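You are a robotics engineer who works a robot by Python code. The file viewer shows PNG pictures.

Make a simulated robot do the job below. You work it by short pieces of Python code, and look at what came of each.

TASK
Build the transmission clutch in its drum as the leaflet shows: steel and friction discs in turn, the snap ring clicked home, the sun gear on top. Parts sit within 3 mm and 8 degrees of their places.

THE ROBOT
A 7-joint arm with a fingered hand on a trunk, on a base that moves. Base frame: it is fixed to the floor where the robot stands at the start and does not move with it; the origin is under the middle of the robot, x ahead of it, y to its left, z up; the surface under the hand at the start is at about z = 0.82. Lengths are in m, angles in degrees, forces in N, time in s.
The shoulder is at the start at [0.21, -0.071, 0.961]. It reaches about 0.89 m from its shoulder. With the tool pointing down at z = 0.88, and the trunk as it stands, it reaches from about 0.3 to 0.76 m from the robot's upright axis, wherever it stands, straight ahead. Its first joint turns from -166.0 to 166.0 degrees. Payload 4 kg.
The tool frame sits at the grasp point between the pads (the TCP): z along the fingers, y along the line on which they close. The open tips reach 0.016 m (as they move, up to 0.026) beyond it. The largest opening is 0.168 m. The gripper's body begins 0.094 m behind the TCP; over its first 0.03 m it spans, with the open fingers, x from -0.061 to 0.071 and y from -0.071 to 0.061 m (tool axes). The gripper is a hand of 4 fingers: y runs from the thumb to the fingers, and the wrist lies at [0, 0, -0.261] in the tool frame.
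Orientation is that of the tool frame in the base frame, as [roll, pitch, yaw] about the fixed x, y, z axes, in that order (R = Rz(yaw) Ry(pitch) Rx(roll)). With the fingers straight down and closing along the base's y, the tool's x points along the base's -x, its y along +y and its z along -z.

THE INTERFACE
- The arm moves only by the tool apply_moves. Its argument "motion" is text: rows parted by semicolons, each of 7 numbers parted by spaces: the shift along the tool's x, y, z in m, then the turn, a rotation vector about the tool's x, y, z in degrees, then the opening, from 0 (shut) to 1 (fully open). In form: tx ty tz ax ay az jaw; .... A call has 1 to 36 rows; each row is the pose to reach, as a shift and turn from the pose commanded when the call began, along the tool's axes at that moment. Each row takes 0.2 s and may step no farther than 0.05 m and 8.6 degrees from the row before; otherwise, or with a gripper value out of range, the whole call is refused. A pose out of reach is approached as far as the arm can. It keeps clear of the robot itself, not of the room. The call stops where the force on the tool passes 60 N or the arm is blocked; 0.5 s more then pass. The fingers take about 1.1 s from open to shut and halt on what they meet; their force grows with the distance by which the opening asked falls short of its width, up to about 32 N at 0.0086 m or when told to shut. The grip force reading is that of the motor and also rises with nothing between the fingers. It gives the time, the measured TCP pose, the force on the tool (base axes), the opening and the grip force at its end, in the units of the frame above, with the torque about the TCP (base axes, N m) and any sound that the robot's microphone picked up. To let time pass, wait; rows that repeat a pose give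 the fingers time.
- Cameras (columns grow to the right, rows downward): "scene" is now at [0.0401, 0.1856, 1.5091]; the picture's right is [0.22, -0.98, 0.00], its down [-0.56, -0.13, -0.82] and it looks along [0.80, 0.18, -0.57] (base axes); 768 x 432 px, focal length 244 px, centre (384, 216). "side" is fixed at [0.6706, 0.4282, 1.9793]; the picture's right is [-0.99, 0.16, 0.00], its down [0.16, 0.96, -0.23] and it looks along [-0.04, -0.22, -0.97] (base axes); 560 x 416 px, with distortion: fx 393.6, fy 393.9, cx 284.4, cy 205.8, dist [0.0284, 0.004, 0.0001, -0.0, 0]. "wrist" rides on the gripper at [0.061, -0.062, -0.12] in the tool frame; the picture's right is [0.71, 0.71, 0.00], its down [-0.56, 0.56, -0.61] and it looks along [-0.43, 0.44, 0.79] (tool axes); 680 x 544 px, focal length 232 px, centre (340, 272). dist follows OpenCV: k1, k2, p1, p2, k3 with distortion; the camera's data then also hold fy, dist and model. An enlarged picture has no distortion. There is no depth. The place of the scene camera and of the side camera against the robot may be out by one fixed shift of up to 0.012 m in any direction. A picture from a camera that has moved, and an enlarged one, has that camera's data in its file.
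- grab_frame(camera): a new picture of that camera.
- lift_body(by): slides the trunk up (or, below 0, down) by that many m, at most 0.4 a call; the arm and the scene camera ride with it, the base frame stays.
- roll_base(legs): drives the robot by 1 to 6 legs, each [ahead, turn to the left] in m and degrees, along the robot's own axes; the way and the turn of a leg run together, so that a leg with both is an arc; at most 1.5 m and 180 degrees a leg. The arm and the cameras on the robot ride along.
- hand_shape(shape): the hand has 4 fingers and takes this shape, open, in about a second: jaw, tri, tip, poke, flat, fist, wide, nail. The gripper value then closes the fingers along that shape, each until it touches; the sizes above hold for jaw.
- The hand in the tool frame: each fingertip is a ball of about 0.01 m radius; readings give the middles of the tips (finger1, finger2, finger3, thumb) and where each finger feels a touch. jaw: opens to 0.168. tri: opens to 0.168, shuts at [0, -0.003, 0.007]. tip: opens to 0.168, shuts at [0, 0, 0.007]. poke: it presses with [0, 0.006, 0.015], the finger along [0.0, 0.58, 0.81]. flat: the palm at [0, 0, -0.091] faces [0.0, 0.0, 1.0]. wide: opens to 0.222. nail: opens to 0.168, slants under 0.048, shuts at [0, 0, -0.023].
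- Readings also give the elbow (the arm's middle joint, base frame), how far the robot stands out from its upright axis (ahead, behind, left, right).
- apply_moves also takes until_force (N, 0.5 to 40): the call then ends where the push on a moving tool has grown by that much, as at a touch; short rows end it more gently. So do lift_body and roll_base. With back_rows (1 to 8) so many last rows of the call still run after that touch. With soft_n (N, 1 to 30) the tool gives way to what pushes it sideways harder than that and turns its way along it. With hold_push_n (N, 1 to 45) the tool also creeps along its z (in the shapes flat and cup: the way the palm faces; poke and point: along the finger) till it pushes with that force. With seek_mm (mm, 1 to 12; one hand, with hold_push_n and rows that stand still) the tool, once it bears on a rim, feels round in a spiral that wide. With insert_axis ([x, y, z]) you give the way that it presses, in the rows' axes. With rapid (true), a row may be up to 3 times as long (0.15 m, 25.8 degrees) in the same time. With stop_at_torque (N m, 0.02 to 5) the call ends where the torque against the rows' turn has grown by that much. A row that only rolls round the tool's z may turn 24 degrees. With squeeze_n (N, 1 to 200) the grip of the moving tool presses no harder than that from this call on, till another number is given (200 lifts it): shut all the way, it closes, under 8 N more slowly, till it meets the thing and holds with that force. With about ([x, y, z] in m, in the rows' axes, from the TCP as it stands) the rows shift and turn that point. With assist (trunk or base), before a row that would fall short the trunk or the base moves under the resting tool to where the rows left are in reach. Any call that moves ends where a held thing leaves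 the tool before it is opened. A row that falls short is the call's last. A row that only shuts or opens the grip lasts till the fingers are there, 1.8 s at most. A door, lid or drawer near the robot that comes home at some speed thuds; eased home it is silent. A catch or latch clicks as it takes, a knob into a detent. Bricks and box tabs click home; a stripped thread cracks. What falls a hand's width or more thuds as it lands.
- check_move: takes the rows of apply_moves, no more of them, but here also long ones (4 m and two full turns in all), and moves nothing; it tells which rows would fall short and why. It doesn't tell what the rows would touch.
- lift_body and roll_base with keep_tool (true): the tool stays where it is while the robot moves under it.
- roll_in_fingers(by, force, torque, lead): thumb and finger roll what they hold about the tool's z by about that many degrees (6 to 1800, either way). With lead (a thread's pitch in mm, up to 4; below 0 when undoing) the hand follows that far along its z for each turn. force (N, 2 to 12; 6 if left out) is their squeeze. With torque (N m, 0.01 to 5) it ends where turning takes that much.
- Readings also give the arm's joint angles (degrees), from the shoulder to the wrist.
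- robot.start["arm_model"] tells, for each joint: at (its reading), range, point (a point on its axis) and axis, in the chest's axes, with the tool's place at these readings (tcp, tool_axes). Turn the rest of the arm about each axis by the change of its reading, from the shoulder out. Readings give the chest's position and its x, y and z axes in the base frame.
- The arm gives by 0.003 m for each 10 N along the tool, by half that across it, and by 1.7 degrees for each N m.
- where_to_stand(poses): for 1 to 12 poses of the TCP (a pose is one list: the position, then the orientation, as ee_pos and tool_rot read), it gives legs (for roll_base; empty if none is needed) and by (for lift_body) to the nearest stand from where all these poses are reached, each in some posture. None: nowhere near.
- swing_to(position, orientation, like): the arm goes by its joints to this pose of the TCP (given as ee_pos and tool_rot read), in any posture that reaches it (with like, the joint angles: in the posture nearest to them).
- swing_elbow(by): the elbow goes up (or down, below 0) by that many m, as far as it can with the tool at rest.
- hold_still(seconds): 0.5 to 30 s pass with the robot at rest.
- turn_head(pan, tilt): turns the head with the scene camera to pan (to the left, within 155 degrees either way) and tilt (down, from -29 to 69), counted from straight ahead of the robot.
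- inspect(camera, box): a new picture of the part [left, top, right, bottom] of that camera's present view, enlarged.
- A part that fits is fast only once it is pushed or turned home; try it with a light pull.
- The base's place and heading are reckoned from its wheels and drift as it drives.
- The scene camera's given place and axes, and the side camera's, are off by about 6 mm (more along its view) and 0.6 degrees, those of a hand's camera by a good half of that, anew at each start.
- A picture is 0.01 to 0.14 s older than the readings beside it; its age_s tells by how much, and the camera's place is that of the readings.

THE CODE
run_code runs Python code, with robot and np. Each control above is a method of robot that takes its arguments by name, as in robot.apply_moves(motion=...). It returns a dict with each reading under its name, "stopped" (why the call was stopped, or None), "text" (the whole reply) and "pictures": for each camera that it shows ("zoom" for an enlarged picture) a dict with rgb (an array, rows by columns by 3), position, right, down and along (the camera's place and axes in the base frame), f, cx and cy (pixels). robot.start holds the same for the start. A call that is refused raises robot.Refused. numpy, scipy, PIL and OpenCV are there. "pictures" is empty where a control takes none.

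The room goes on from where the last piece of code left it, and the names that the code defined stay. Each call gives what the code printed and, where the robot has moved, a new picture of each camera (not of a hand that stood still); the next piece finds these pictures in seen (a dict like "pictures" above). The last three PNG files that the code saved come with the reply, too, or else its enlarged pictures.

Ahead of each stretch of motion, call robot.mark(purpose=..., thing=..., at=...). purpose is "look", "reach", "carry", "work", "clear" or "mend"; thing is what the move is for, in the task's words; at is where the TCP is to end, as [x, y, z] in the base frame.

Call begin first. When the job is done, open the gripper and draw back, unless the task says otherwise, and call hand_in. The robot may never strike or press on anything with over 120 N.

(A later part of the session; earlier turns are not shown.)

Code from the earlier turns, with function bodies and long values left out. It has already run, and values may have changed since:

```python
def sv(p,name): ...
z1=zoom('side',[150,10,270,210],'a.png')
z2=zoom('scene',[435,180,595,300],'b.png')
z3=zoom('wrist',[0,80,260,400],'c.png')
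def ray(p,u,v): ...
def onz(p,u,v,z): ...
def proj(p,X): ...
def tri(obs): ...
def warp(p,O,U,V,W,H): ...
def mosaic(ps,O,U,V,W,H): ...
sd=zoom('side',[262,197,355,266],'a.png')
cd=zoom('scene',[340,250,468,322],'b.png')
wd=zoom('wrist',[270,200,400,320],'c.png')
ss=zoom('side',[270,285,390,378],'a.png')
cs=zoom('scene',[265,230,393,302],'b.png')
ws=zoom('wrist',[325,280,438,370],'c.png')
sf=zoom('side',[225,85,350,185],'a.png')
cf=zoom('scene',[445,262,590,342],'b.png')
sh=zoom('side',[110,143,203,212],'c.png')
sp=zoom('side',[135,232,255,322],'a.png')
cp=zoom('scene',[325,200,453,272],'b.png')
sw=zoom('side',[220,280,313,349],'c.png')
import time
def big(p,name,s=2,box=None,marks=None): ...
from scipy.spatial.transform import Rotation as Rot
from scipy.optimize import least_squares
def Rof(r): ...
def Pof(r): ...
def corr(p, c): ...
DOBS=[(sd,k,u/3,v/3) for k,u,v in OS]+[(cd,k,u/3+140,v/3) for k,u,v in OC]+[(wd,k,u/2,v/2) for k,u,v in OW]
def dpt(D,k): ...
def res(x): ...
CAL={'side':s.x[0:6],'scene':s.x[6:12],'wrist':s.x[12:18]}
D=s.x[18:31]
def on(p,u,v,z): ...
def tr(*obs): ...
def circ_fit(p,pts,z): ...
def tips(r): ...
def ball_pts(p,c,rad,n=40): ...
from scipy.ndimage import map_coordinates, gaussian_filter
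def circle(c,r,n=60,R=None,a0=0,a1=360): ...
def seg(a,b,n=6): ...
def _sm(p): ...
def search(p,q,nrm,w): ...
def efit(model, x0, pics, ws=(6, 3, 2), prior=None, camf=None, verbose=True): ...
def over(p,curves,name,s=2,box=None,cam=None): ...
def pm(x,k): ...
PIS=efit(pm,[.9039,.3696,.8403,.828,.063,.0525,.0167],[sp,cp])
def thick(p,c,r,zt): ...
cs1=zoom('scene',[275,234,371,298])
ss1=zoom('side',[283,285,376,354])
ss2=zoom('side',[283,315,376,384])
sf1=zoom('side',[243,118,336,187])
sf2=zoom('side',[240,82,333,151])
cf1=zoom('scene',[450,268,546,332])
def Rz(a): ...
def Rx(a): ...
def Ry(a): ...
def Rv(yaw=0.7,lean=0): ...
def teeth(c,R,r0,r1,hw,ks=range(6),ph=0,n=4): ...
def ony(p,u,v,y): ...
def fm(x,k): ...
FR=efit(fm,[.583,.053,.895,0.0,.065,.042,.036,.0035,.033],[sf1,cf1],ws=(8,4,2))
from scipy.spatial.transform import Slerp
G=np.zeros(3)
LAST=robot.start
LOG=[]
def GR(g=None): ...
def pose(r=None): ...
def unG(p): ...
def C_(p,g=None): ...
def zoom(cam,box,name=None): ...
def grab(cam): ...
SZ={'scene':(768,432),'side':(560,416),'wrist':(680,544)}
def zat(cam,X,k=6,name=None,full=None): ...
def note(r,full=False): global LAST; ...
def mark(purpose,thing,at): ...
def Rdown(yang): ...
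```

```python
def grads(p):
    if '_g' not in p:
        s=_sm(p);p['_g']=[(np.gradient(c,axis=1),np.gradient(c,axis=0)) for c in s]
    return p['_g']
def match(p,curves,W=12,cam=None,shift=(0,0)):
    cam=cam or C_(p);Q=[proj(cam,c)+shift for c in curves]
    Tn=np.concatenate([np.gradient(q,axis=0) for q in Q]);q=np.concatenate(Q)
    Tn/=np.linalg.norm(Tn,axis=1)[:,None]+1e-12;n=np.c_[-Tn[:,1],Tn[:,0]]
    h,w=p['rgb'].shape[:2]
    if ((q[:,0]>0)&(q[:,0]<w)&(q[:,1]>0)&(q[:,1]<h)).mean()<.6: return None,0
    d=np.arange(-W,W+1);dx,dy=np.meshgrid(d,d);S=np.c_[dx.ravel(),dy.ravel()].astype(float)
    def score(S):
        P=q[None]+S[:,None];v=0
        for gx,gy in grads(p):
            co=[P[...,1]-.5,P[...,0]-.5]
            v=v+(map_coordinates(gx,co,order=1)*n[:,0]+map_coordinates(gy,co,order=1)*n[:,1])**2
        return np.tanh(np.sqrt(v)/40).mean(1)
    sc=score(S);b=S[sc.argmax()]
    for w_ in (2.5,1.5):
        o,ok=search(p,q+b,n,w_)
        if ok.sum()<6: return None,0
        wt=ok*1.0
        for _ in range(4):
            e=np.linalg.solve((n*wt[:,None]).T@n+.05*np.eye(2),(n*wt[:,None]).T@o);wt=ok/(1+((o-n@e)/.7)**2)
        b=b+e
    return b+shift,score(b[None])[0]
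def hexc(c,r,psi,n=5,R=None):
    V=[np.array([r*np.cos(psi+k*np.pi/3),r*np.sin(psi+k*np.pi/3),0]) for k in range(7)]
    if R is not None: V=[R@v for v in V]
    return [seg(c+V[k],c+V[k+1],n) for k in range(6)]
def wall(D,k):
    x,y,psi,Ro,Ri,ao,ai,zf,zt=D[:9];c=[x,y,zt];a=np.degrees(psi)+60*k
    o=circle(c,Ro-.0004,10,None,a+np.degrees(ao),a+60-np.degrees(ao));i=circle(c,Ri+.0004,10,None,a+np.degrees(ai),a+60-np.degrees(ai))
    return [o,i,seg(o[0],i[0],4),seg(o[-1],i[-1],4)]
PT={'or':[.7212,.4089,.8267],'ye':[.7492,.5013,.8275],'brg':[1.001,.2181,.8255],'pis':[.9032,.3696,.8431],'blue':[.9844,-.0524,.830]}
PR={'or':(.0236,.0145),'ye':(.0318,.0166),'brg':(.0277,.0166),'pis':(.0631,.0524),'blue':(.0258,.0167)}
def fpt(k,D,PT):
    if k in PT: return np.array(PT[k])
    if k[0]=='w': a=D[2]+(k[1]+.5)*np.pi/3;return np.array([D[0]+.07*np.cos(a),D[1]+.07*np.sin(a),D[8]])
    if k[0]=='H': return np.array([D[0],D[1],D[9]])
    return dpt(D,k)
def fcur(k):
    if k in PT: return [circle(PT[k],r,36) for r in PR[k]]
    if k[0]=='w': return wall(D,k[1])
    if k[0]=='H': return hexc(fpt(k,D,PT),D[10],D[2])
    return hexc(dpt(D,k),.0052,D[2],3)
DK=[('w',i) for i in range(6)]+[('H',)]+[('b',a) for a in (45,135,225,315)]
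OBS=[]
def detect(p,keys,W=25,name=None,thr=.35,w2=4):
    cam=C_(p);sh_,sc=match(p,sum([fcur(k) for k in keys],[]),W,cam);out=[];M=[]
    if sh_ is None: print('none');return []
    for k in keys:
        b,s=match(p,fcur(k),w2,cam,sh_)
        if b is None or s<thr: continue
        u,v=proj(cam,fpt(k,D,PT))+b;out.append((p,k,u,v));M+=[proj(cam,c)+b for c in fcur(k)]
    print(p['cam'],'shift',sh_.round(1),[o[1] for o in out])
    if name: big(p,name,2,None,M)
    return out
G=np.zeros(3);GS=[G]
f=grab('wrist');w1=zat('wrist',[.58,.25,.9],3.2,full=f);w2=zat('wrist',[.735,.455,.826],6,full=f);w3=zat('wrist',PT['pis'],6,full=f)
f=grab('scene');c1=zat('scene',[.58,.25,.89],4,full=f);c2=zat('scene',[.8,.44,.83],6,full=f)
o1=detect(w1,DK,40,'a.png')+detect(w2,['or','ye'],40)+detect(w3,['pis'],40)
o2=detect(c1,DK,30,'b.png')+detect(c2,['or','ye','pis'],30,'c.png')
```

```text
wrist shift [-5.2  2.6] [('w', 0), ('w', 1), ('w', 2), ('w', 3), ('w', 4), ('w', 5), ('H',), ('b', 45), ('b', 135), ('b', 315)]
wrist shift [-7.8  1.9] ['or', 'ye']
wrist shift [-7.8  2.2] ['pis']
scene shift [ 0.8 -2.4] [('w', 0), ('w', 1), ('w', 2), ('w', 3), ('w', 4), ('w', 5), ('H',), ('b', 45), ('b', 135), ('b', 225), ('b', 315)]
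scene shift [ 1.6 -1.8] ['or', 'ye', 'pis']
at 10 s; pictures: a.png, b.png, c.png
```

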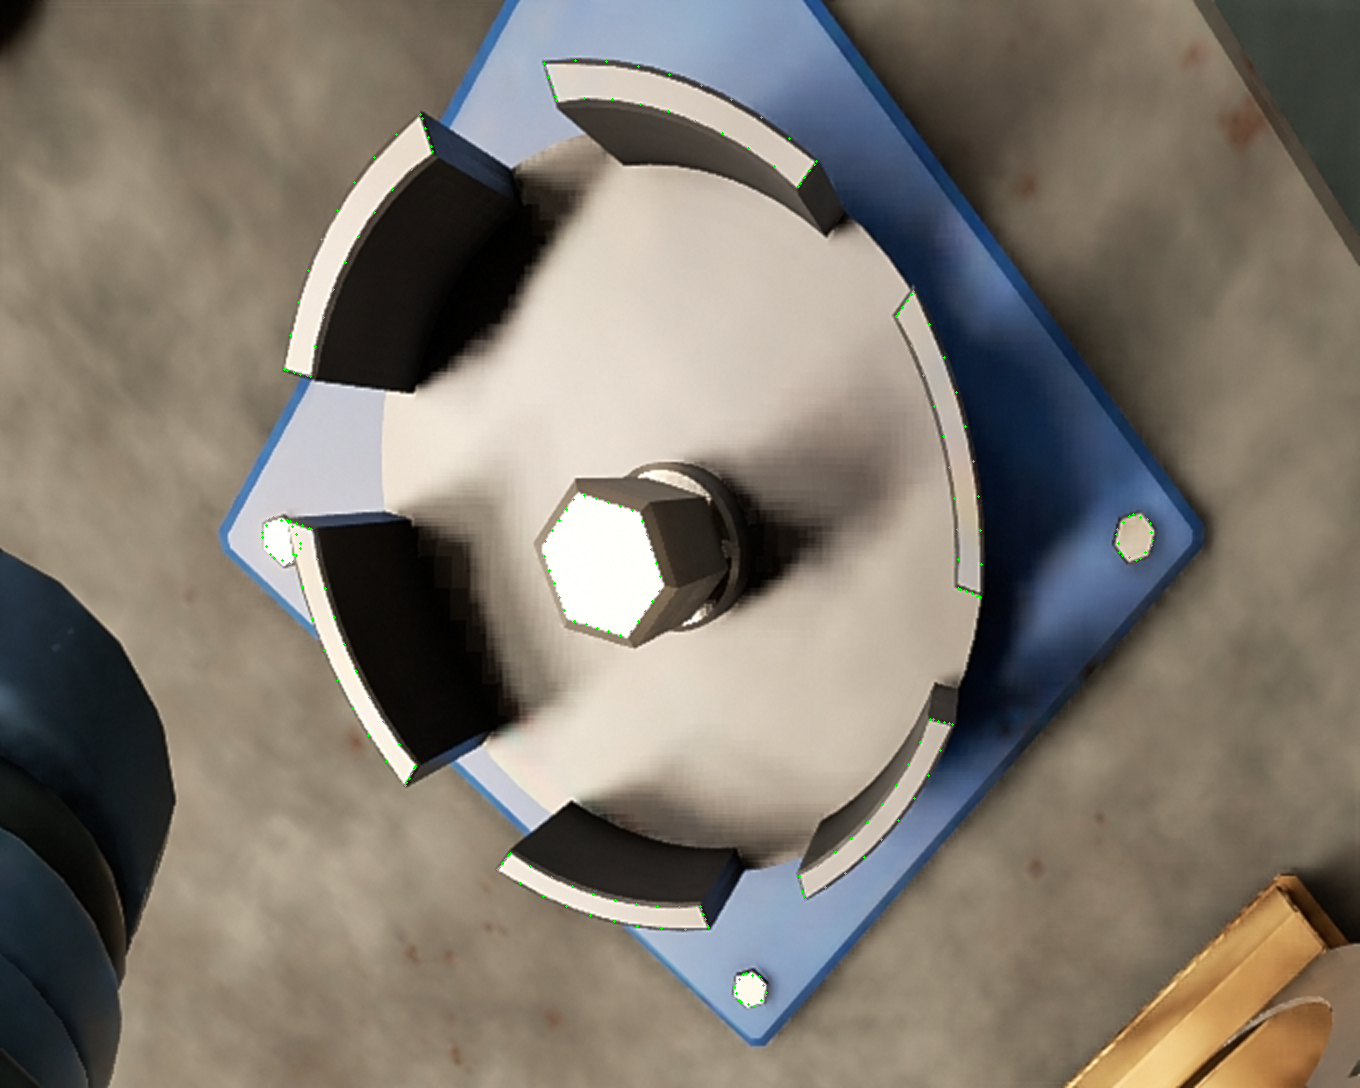

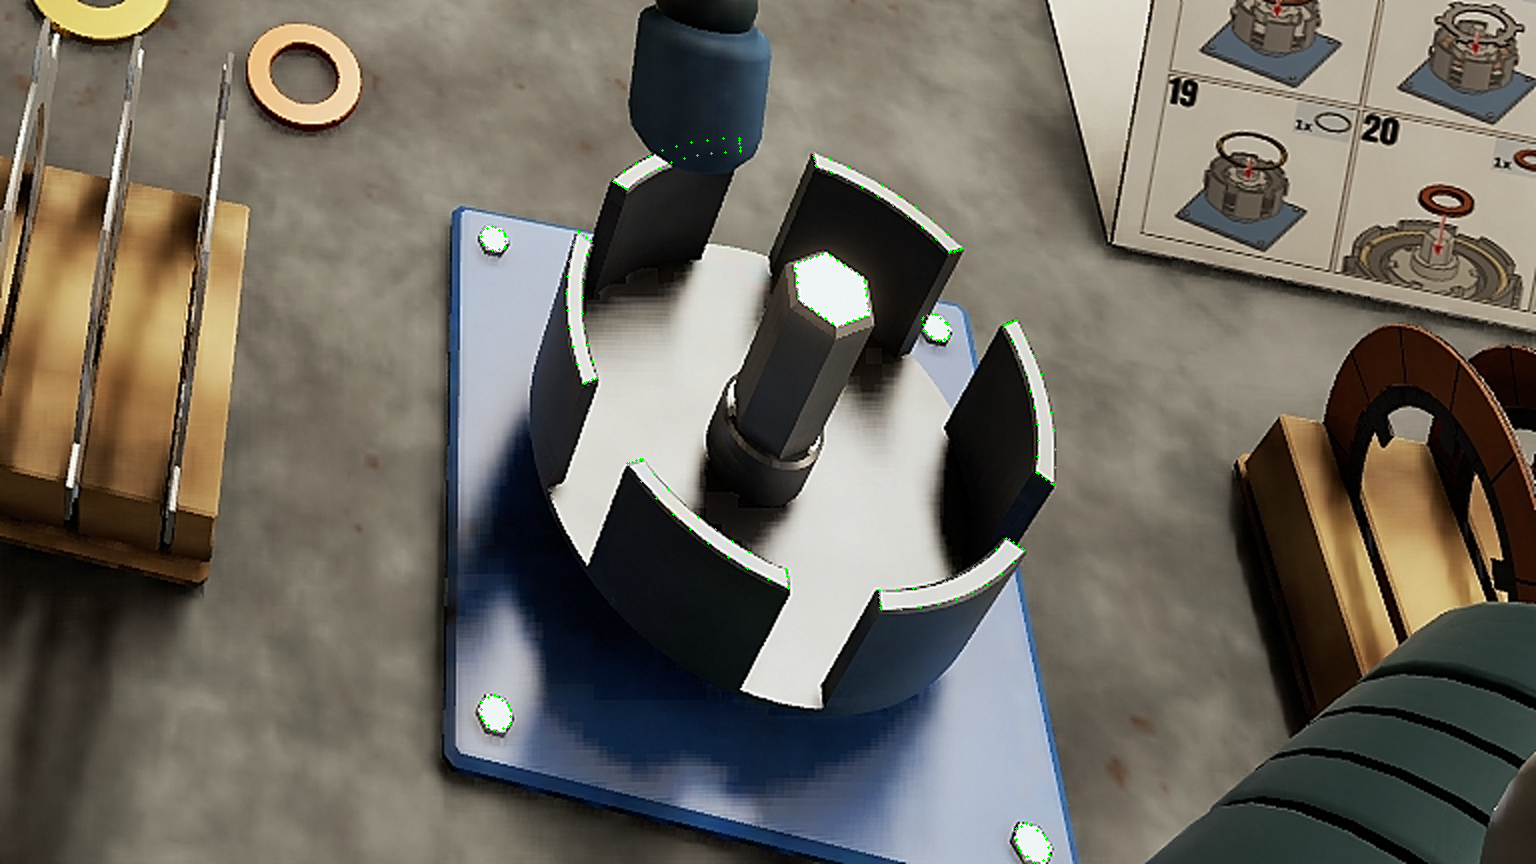

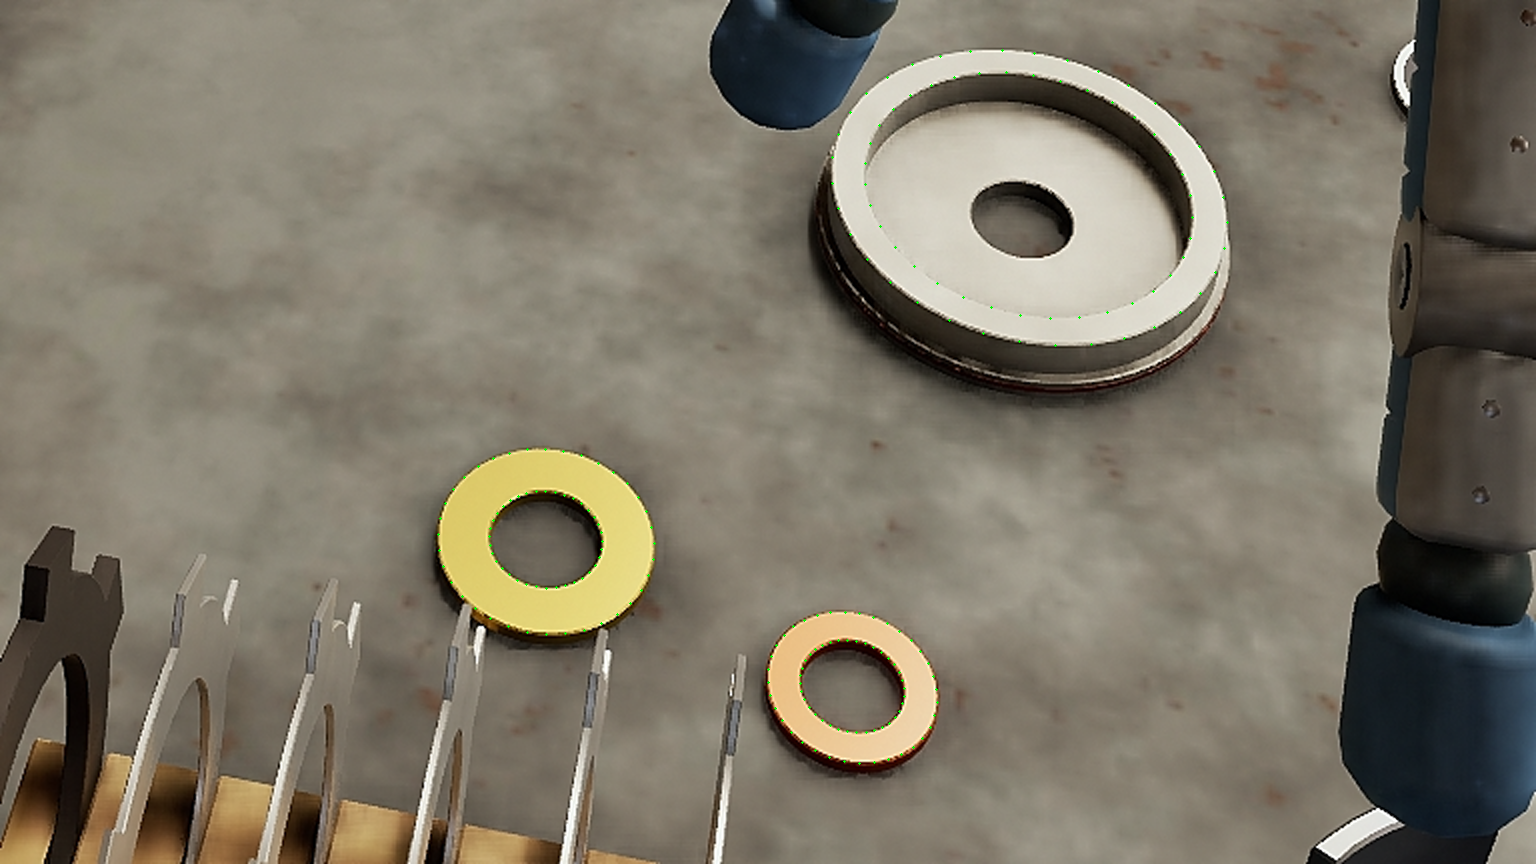

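```python
STAND=1; GS={0:np.zeros(3),1:np.zeros(3)}; VN={}
for p in (sd,ss,sf,sh,sp,sw,z1,cd,cs,cf,cp,z2,wd,ws,z3,cs1,ss1,ss2,sf1,sf2,cf1): p['stand']=0;p['view']=(p['cam'],0)
for p in (w1,w2,w3,c1,c2): p['stand']=1;p['view']=(p['cam'],LAST['clock'])
def C_(p,cal=None,gs=None,vn=None):
    cal=cal or CAL;gs=gs or GS;vn=VN if vn is None else vn
    c=cal[p['cam']]
    if p.get('view') in vn: c=c+vn[p['view']]
    q=corr({k:p[k] for k in ('position','right','down','along','f','cx','cy','fy') if k in p},c)
    if p['cam']!='side':
        A,t=GR(gs[p.get('stand',0)]);q['position']=A@q['position']+t
        for k in ('right','down','along'): q[k]=A@q[k]
    return q
def tag(p,cam): p['cam']=cam;p['stand']=STAND;p['view']=(cam,LAST['clock']);p['r']={k:v for k,v in LAST.items() if k!='pictures'};return p
def zoom(cam,box,name=None):
    p=tag(robot.inspect(camera=cam,box=[int(round(b)) for b in box])['pictures']['zoom'],cam)
    if name: sv(p,name)
    return p
def grab(cam): return tag(robot.grab_frame(camera=cam)['pictures'][cam],cam)
OBS=list(DOBS)+o1+o2
OBS+=detect(sd,DK[:7],4)+detect(sw,['or','ye'],4)+detect(sp,['pis','brg'],4)+detect(sh,['blue'],4)+detect(cp,['pis','brg','or'],4)+detect(ws,['or','ye'],4)+detect(cd,DK[:7],4)
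PT.update({'TL':[0.8703,0.0944,1.087],'BR':[0.7103,-0.3227,0.8281],'sun':[0.5693,-0.2681,0.8413]})
OBS+=[(z1,'TL',218,335),(z2,'TL',176,33),(z1,'BR',335,122),(z2,'BR',589,397),(z1,'sun',429,135),(cf,'sun',675,323)]
EXTRA=[]
def bundle(verbose=True):
    global CAL,D,PT,GS,VN,G
    pics={};[pics.setdefault(id(o[0]),(o[0],[]))[1].append(o[1:]) for o in OBS]
    views=sorted({p['view'] for p,_ in pics.values() if p['cam']!='side'});st=[s for s in GS if s!=0];pk=list(PT)
    x0=np.concatenate([CAL['side'],CAL['scene'],CAL['wrist'],D]+[PT[k] for k in pk]+[GS[s]*[1,1,.01] for s in st]+[VN.get(v,np.zeros(6)) for v in views])
    def un(x):
        cal={'side':x[:6],'scene':x[6:12],'wrist':x[12:18]};d=x[18:31];i=31
        pt={k:x[i+3*j:i+3*j+3] for j,k in enumerate(pk)};i+=3*len(pk)
        gs={0:np.zeros(3)};gs.update({s:x[i+3*j:i+3*j+3]*[1,1,100] for j,s in enumerate(st)});i+=3*len(st)
        vn={v:x[i+6*j:i+6*j+6] for j,v in enumerate(views)};return cal,d,pt,gs,vn
    def f(x):
        cal,d,pt,gs,vn=un(x);r=[];fc={}
        for p,o in pics.values():
            for k,_,_ in o:
                if k not in fc: fc[k]=fpt(k,d,pt)
            e=(proj(C_(p,cal,gs,vn),np.array([fc[k] for k,_,_ in o]))-np.array([[u,v] for _,u,v in o])).ravel()/.6
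            r.append(np.sign(e)*2*np.sqrt(np.log1p((e/2)**2)))
        r+=[x[0:3]/.006,x[3:6]/.007,x[6:9]/.006,x[9:12]/.007,x[12:15]/.0025,x[15:18]/.004]
        r+=[np.r_[v[:3]/.0004,v[3:]/.0012] for v in vn.values()]+[gs[s]/[.03,.03,3] for s in st]
        r.append(np.array([pt['or'][2]-pt['ye'][2],pt['or'][2]-pt['brg'][2],pt['pis'][2]-pt['or'][2]-.016,pt['blue'][2]-pt['or'][2]-.004])/[.0004,.0004,.001,.002])
        r+=[np.atleast_1d(e(cal,d,pt,gs,vn)) for e in EXTRA]
        return np.concatenate(r)
    s=least_squares(f,x0,x_scale=.003,method='lm' )
    CAL,D,PT,GS,VN=un(s.x);G=GS[STAND]
    if verbose:
        sd_=np.sqrt(np.diag(np.linalg.inv(s.jac.T@s.jac)))
        print('rms',np.sqrt(np.mean(s.fun**2)).round(2));print(np.array(list(CAL.values())));print('sd wrist',sd_[12:18]);print('D',D,'sd zt',sd_[26]);print(PT);print(GS)
t0=time.time();bundle();print(time.time()-t0)

CMD=pose()
def rows_for(way,v=.04,w=7.,g=None,rc=.04,ease=True,start=None):
    # way: list of (p,R) in my frame; corners rounded; g: opening or (from,to)
    p0,R0=start or CMD
    P=[p0]+[np.asarray(a[0],float) for a in way];Rs=Rot.from_matrix([R0]+[a[1] for a in way])
    cost=[max(np.linalg.norm(P[i+1]-P[i])/v,np.degrees((Rs[i].inv()*Rs[i+1]).magnitude())/w,1e-3) for i in range(len(way))]
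    s=np.r_[0,np.cumsum(cost)];tot=s[-1];N=2000;u=np.linspace(0,tot,N)
    X=np.stack([np.interp(u,s,np.array(P)[:,i]) for i in range(3)],1);Q=Slerp(s,Rs)(u).as_quat()
    for i in range(1,N):
        if Q[i]@Q[i-1]<0: Q[i]*=-1
    if len(way)>1 and rc>0:
        Y=np.c_[X,Q];Z=Y.copy()
        for j in range(1,len(way)):
            h=min(rc/v,cost[j-1]*.5,cost[j]*.5);m=np.where(abs(u-s[j])<h)[0]
            if len(m)>2:
                t=np.linspace(0,1,len(m))[:,None];mid=Y[np.argmin(abs(u-s[j]))]
                Z[m]=(1-t)**2*Y[m[0]]+2*t*(1-t)*mid+t*t*Y[m[-1]]
        X,Q=Z[:,:3],Z[:,3:]
    n=int(np.ceil(tot+(1.4 if ease else 0)));n=max(n,1)
    sp_=np.ones(n)
    if ease and n>=4: sp_[0]=.55;sp_[-1]=.3;sp_[-2]=.75
    k=np.cumsum(sp_)/sp_.sum();idx=np.round(k*(N-1)).astype(int)
    if g is None: g=GRIP
    gg=np.interp(k,[0,.7,1],[g[0],g[1],g[1]]) if isinstance(g,tuple) else np.full(n,g)
    return [(X[i],Rot.from_quat(Q[i]).as_matrix(),a) for i,a in zip(idx,gg)]
def motion(rows,start=None):
    p0,R0=start or CMD
    return '; '.join(' '.join('%.5f'%a for a in np.r_[R0.T@(p-p0),np.degrees(Rot.from_matrix(R0.T@R).as_rotvec()),g]) for p,R,g in rows)
GRIP=1.0
def run(rows,**kw):
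    global CMD,GRIP
    r=robot.apply_moves(motion=motion(rows),**kw);note(r);GRIP=rows[-1][2]
    CMD=rows[-1][:2] if not (r['stopped'] or 'hold_push_n' in kw or 'soft_n' in kw) else pose()
    p,R=pose();print('    err mm',((p-rows[-1][0])*1000).round(1),'deg',np.degrees(Rot.from_matrix(R@rows[-1][1].T).as_rotvec()).round(2),'q',r['joint angles'],'chest z',r['chest position'][2])
    return r
def check(rows):
    r=robot.check_move(motion=motion(rows));print(r['text'])
RP=Rdown(60.7)
rows=rows_for([([.80,.365,1.06],RP),([PT['pis'][0],PT['pis'][1],.93],RP)]);print(len(rows));check(rows)
check(rows_for([([PT['pis'][0],PT['pis'][1],.84],RP)]))
```

```text
side shift [-0.2  0.3] [('w', 0), ('w', 1), ('w', 2), ('w', 3), ('w', 4), ('w', 5), ('H',)]
side shift [-0.   0.2] ['or', 'ye']
side shift [0.4 0.2] ['pis', 'brg']
side shift [0.4 0.1] ['blue']
scene shift [0.2 0.2] ['pis', 'brg', 'or']
wrist shift [-0.3  0.3] ['or', 'ye']
scene shift [-0.1 -0.2] [('w', 0), ('w', 1), ('w', 2), ('w', 3), ('w', 4), ('w', 5), ('H',)]
rms 0.73
[[-0.0018 -0.0036  0.0007  0.0038 -0.0011  0.0025]
 [ 0.0039 -0.0013 -0.0017  0.0124 -0.0006  0.0056]
 [ 0.0011  0.0004  0.0008 -0.0051  0.0004 -0.002 ]]
sd wrist [0.0022 0.0022 0.0022 0.0012 0.0021 0.0025]
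D [0.5796 0.2495 0.0115 0.073  0.0674 0.1724 0.1866 0.8727 0.9397 0.9771 0.0116 0.1136 0.836 ] sd zt 0.0022176070300161848
{'or': array([0.7204, 0.4083, 0.8275]), 'ye': array([0.7486, 0.5007, 0.8277]), 'brg': array([0.9991, 0.2177, 0.8275]), 'pis': array([0.9022, 0.3691, 0.8442]), 'blue': array([ 0.9826, -0.0522,  0.8315]), 'TL': array([0.8691, 0.0941, 1.0877]), 'BR': array([ 0.7091, -0.3219,  0.8293]), 'sun': array([ 0.5683, -0.2674,  0.8424])}
{0: array([0., 0., 0.]), 1: array([-0.0019, -0.001 ,  0.1006])}
1.7347445487976074
13
every row is in reach
fingertips at the last pose, as now bent (base frame): [[0.799, 0.427, 0.939], [0.95, 0.449, 0.922], [1.009, 0.309, 0.938], [0.858, 0.287, 0.922]]
every row is in reach
fingertips at the last pose, as now bent (base frame): [[0.799, 0.428, 0.849], [0.949, 0.45, 0.832], [1.008, 0.31, 0.848], [0.858, 0.288, 0.832]]
at 10 s; pictures: scene, wrist, side
```

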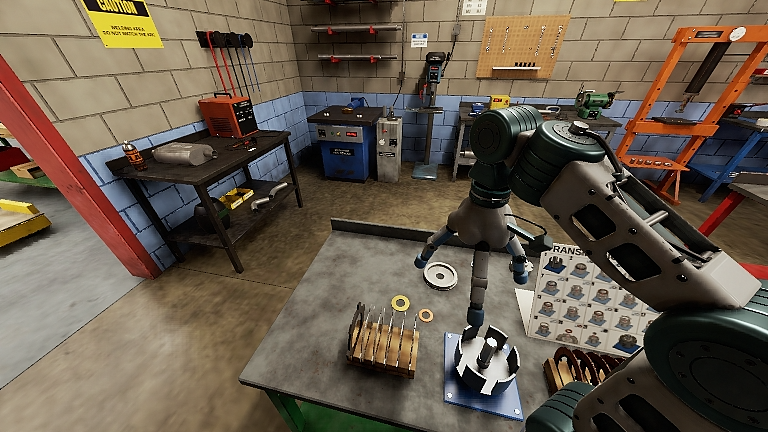

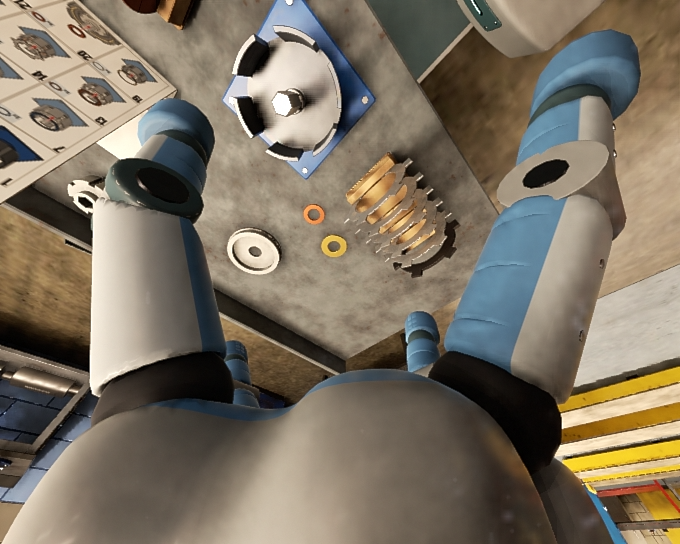

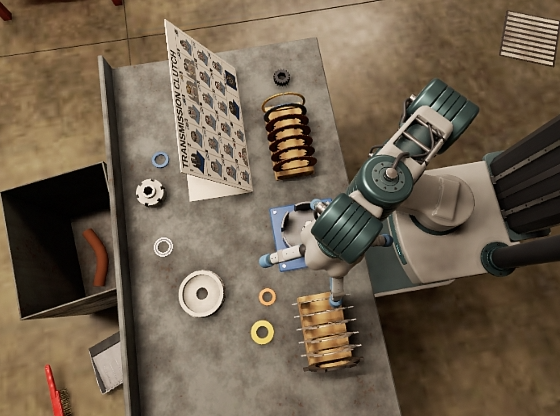

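```python
mark('reach','piston',[PT['pis'][0],PT['pis'][1],0.845])
r=run(rows)
f=grab('wrist');w1=zat('wrist',PT['pis'],2,full=f)
o=detect(w1,['pis'],30,'a.png')
print(proj(C_(f),np.array([PT[k] for k in ('or','ye','brg','blue')])),proj(C_(f),[.58,.25,.93]))
```

```text
t 13.0 p [0.9006 0.3692 0.9302] rot [179.9, -0.4, 150.7] F [-0.4, -0.9, 0.4] M [-0.02, 0.01, 0.02] w 0.1678 g 0.0 stop None
    joints allow a turn about the tool's z of: [220.0, -170.0]
    err mm [-1.6  0.2  0.2] deg [0.28 0.3  0.1 ] q [7.4, -21.9, 56.3, 46.0, -1.8, 77.8, -44.1] chest z 1.1019
wrist shift [ 4.6 -2.2] ['pis']
[[ 491.5051  -84.8798]
 [ 577.1843   46.1322]
 [ 183.7858  247.3661]
 [-158.2077  162.1093]] [ 446.0469 1298.943 ]
at 13 s; pictures: scene, wrist, side, a.png
```

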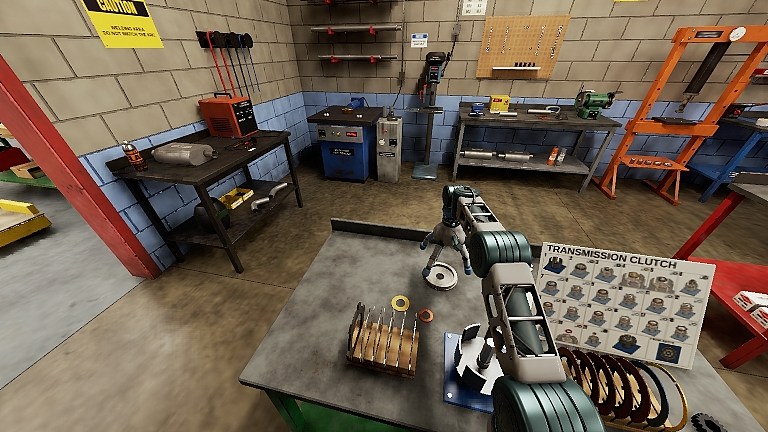

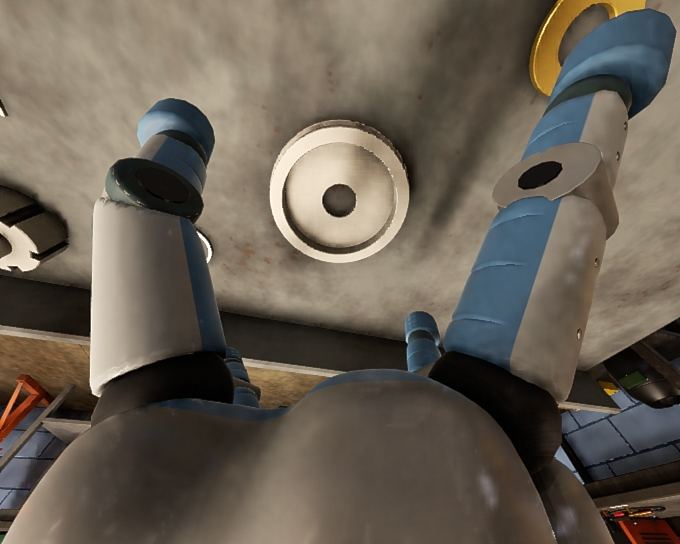

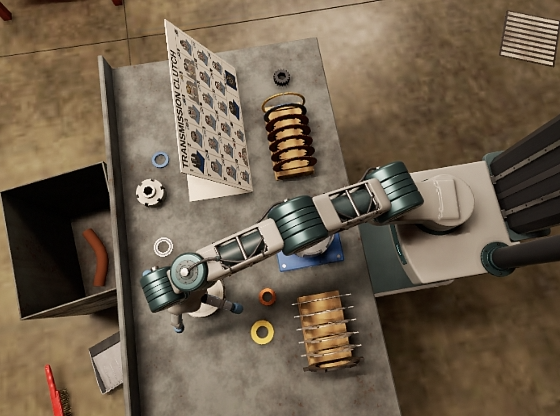

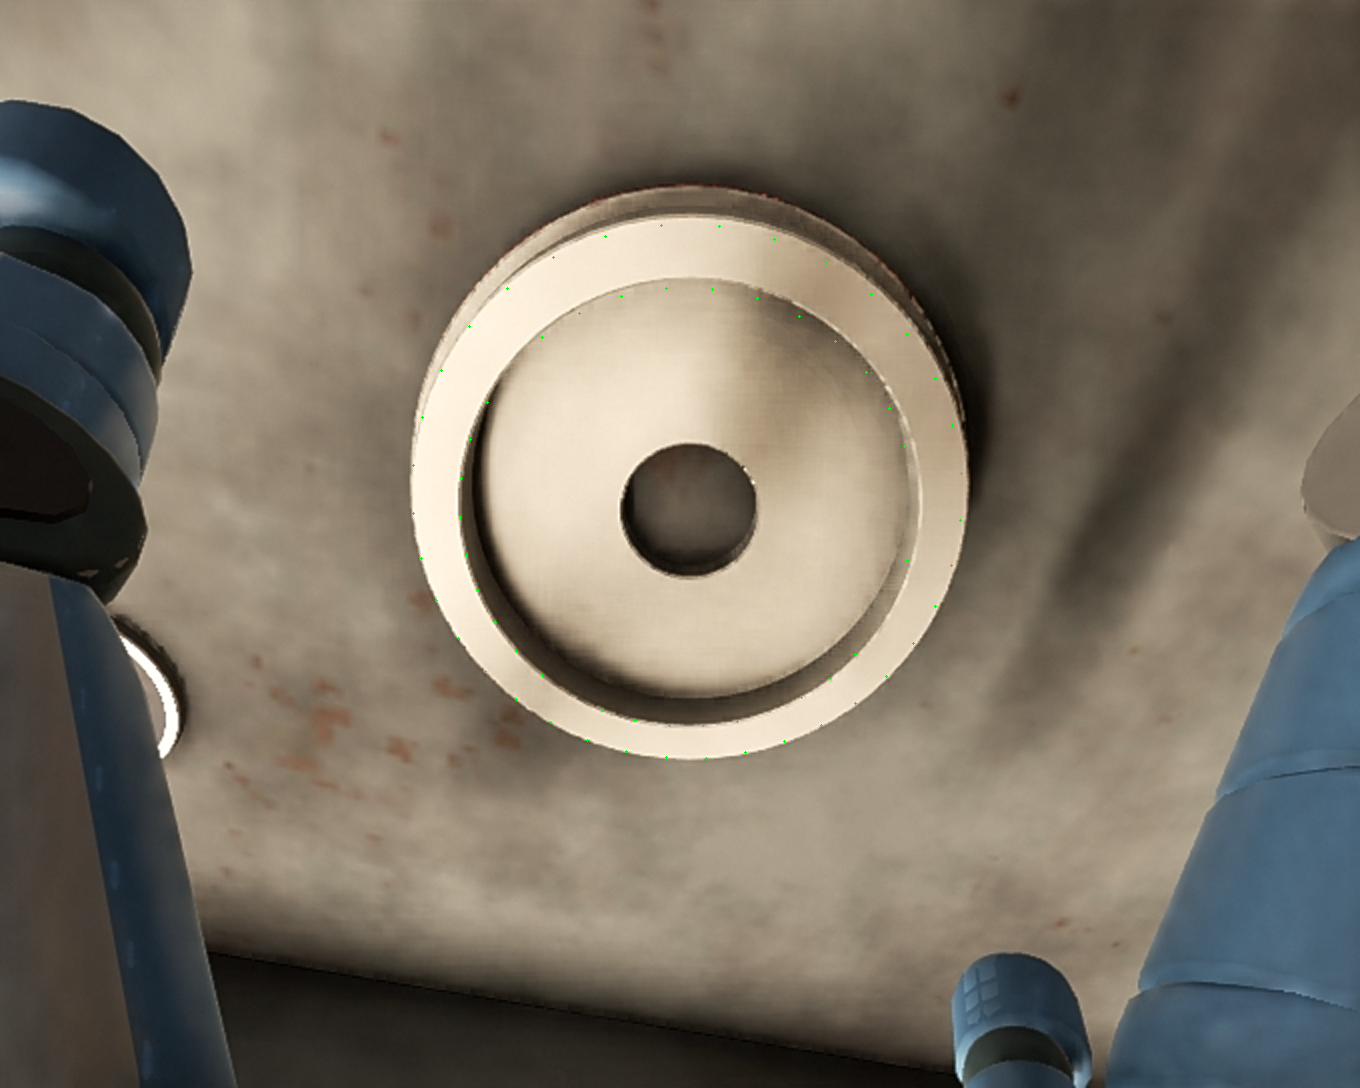

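```python
print(LAST['text'])
def pm2(x,k): return [circle(x[:3],.0631),circle(x[:3],.0524),circle([x[0],x[1],x[2]-.014],.0166,30)]
x=efit(pm2,PT['pis']+[0,0,.003],[w1],ws=(10,5,2));print(x,PT['pis'])
x2=efit(lambda x,k:[circle(x[:3],.0631),circle(x[:3],x[3]),circle([x[0],x[1],x[2]-x[5]],x[4],30)],list(x)+[.0524,.0166,.014],[w1],ws=(3,2));print(x2)
over(w1,pm2(x,0),'a.png',3,'auto')
f=grab('scene');c2=zat('scene',[.8,.44,.83],6,full=f);o2=detect(c2,['or','ye','pis'],10)
h1=zat('side',[.9,.37,.95],5);big(h1,'b.png',2,None,[ball_pts(h1,c,.01) for c in (pose()[0]+np.array(LAST['fingertips'])@pose()[1].T)])
big(c2,'c.png',2,None,[ball_pts(c2,c,.01) for c in (pose()[0]+np.array(LAST['fingertips'])@pose()[1].T)])
```

```text
clock: 13.0
ee_pos: [0.9031, 0.3686, 0.9302]
tool_rot: [179.9, -0.4, 150.7]
wrist_force: [-0.4, -0.9, 0.4]
ft_torque: [-0.02, 0.01, 0.02]
gripper_width: 0.1678
grip_force: 0.0
shape: tip
fingertips: [[0.1239, 0.0001, -0.0127], [-0.0001, 0.093, 0.0075], [-0.1234, 0.0012, -0.0131], [0.0005, -0.0927, 0.0058]]
joint angles: [7.4, -21.9, 56.3, 46.0, -1.8, 77.8, -44.1]
elbow: [0.629, 0.2906, 1.2173]
joints allow a turn about the tool's z of: [220.0, -170.0]
trunk travel left (down, up): [-0.585, 0.005]
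robot x, y, heading: [0.1729, 0.2517, 0.4]
stands out: [0.856, 0.255, 0.267, 0.267]
chest position: [0.1728, 0.2501, 1.1019]
chest axes: [[1.0, 0.0076, 0.0], [-0.0076, 1.0, 0.0], [0.0, 0.0, 1.0]]
head pan, tilt: [12.7, 35.1]
n [149] med 0.25
[0.899  0.3709 0.8457] [0.9022 0.3691 0.8442]
n [149] med 0.24
[0.899  0.3709 0.8457 0.0524 0.0165 0.0141]
scene shift [-0.   0.8] ['or', 'ye', 'pis']
at 13 s; pictures: a.png, b.png, c.png
```

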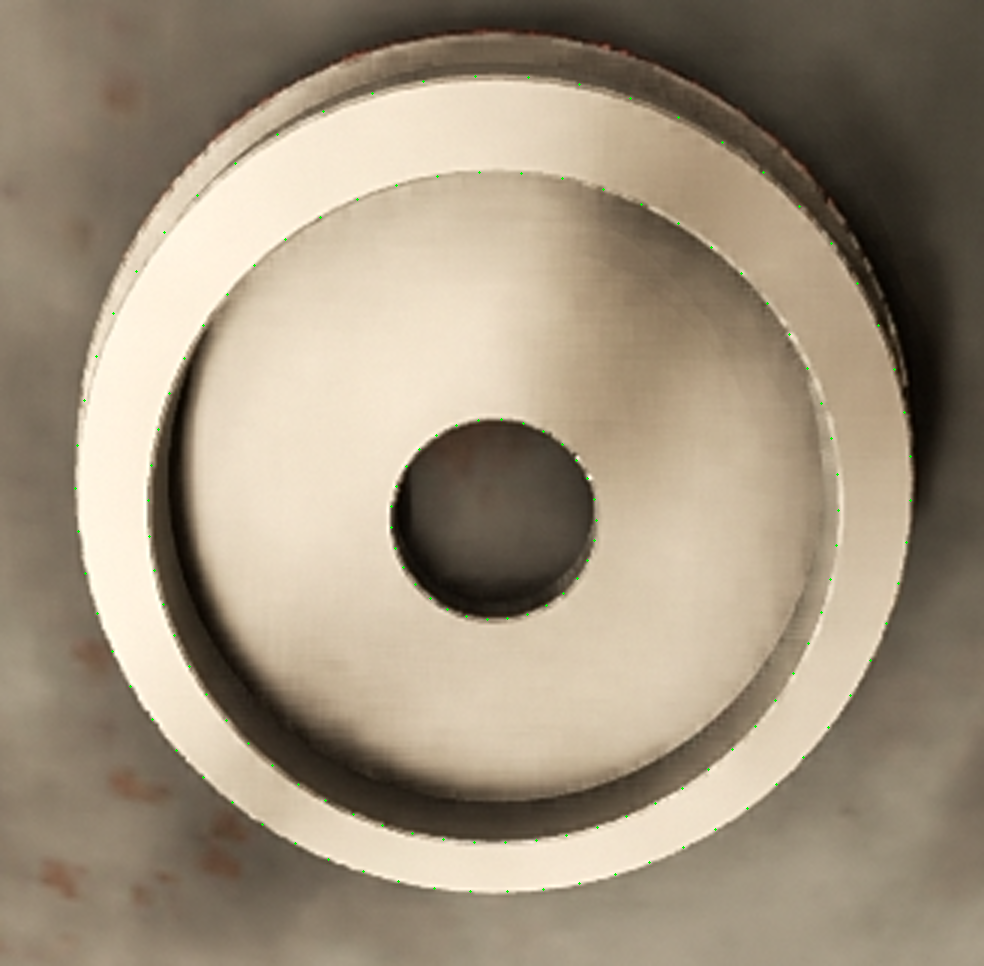

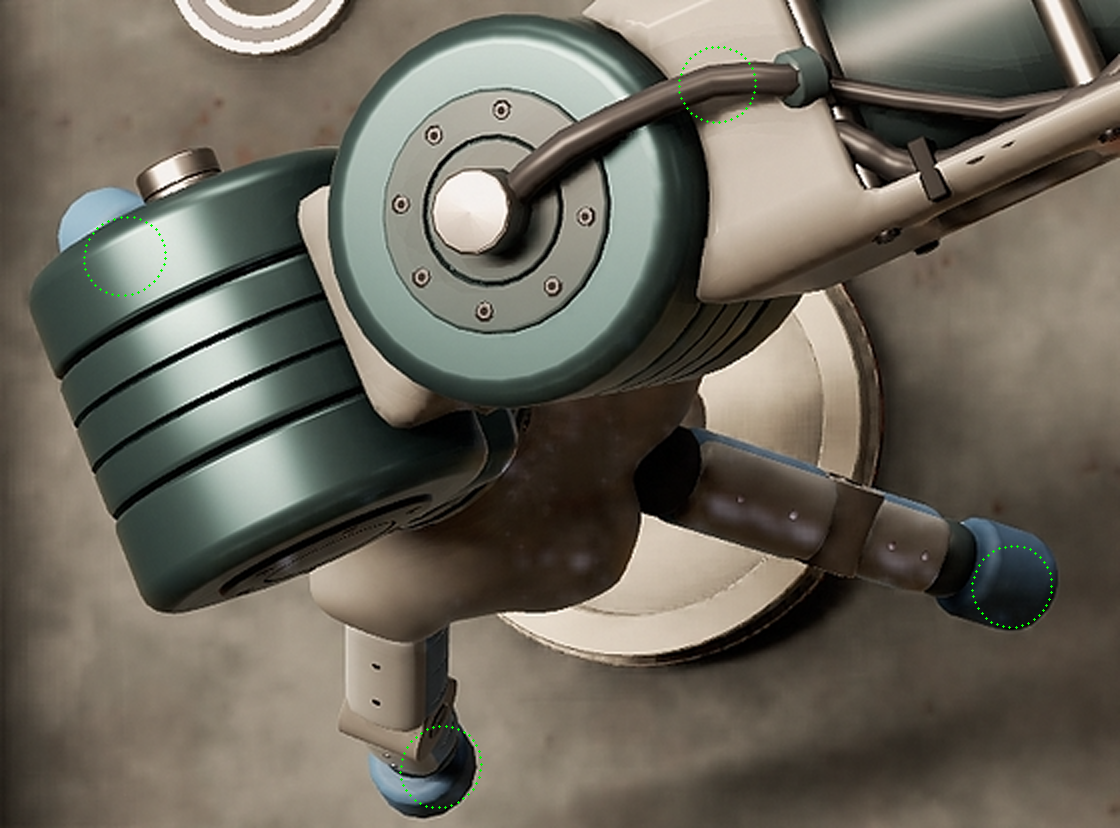

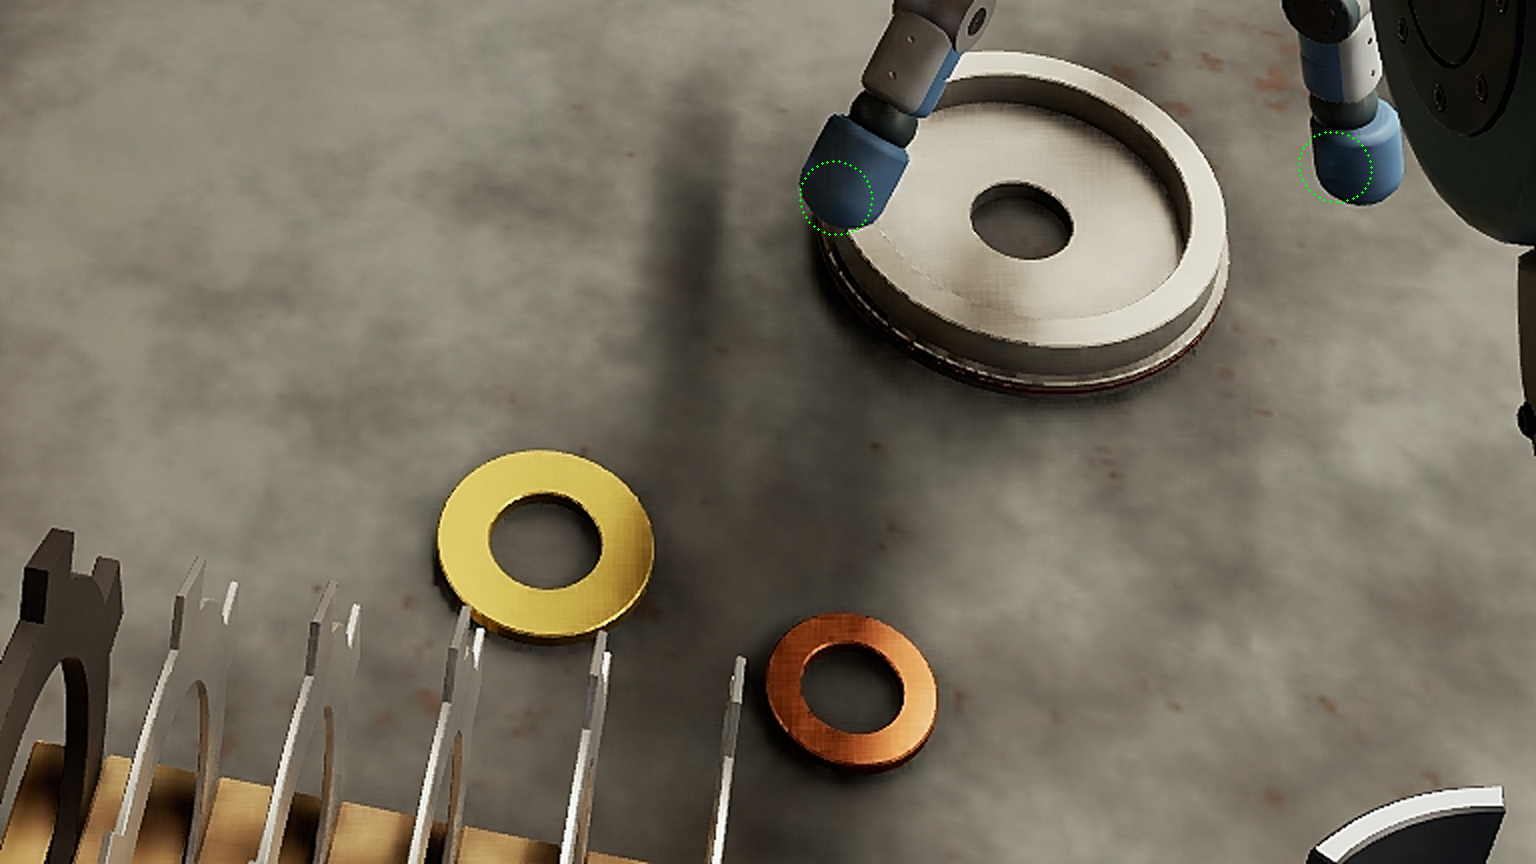

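```python
def incam(cam,X): return np.array([cam['right'],cam['down'],cam['along']])@(np.asarray(X)-cam['position'])
def add3d(p,k,X,sl=.0002,sdp=.0007):
    v=incam(C_(p),X);u,vv=proj(C_(p),X);OBS.append((p,k,u,vv));n=np.linalg.norm(v)
    EXTRA.append(lambda cal,d,pt,gs,vn:(np.linalg.norm(fpt(k,d,pt)-C_(p,cal,gs,vn)['position'])-n)/sdp)
    return v
vp=add3d(w1,'pis',x[:3]);OBS+=o2
bundle()
print({k:(v*1000).round(1) for k,v in VN.items()})
print(pose()[0])
```

```text
rms 0.72
[[-0.0012  0.0002  0.0003  0.0039 -0.0012  0.0003]
 [ 0.0016 -0.0018 -0.001   0.0128 -0.0026  0.0044]
 [ 0.0029  0.0027  0.0024 -0.0055  0.0019 -0.0037]]
sd wrist [0.0014 0.0018 0.002  0.0012 0.0018 0.0021]
D [0.5798 0.2532 0.0136 0.0729 0.0673 0.1724 0.1866 0.8732 0.9402 0.9776 0.0116 0.1135 0.8366] sd zt 0.0021968975364965145
{'or': array([0.72  , 0.4121, 0.8283]), 'ye': array([0.748 , 0.5045, 0.8285]), 'brg': array([0.9988, 0.2224, 0.8283]), 'pis': array([0.9014, 0.3733, 0.8454]), 'blue': array([ 0.9829, -0.0473,  0.8323]), 'TL': array([0.8693, 0.0986, 1.0881]), 'BR': array([ 0.7103, -0.3174,  0.8299]), 'sun': array([ 0.5695, -0.2633,  0.843 ])}
{0: array([0., 0., 0.]), 1: array([-0.0024, -0.0006,  0.0726])}
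{('scene', 0): array([ 0.1,  0. , -0. ,  0. , -0. ,  0.2]), ('scene', 9.9): array([-0.1,  0. ,  0. ,  0.2,  0. , -0.1]), ('scene', 13.0): array([-0. , -0. ,  0. ,  0.2, -0.1,  0. ]), ('wrist', 0): array([ 0.1,  0.1,  0. ,  0.1, -0.7, -0.2]), ('wrist', 9.9): array([ 0.1, -0.1, -0.1, -0.3,  1.1, -0. ]), ('wrist', 13.0): array([-0.1,  0.1,  0.2, -0.2, -0.3, -0.1])}
[0.9002 0.3691 0.9302]
at 13 s; pictures: none, as the robot has not moved
```

```python
import re,ast
def kabsch(A,B):
    a,b=A.mean(0),B.mean(0);U,_,Vt=np.linalg.svd((B-b).T@(A-a));R=U@np.diag([1,1,np.linalg.det(U@Vt)])@Vt;return b-R@a,R
rng=np.random.default_rng(0)
def cmd_probe(n=16):
    A=[];B=[];tp=np.array(LAST['fingertips'])
    for i in range(n):
        d=rng.uniform(-.002,.002,3);a=rng.uniform(-1,1,3)
        t=robot.check_move(motion=' '.join('%.5f'%v for v in np.r_[d,a,GRIP]))['text']
        B.append(np.array(ast.literal_eval(t[t.index('[['):t.index(']]')+2])));A.append(d+tp@Rot.from_rotvec(np.radians(a)).as_matrix().T)
    A=np.concatenate(A);B=np.concatenate(B);p,R=kabsch(A,B)
    return p,R,np.std(A@R.T+p-B)
t0=time.time();p,R,e=cmd_probe();print(p,Rot.from_matrix(R).as_euler('xyz',degrees=True),e,time.time()-t0)
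p,R,e=cmd_probe();print(p,Rot.from_matrix(R).as_euler('xyz',degrees=True),e)
print(LAST['ee_pos'],LAST['tool_rot'])
A,t=GR(np.array([-0.0019,-0.001,0.1006]));print(A.T@(CMD[0]-t),Rot.from_matrix(A.T@CMD[1]).as_euler('xyz',degrees=True))
```

```text
[0.904  0.3679 0.9291] [179.3759  -0.3029 150.4739] 0.0004277101690449354 1.8286621570587158
[0.904  0.3679 0.929 ] [179.3762  -0.3264 150.4614] 0.000424565249735666
[0.9031, 0.3686, 0.9302] [179.9, -0.4, 150.7]
[0.9047 0.3685 0.93  ] [180.       0.     150.5994]
at 13 s; pictures: scene, wrist, side
```

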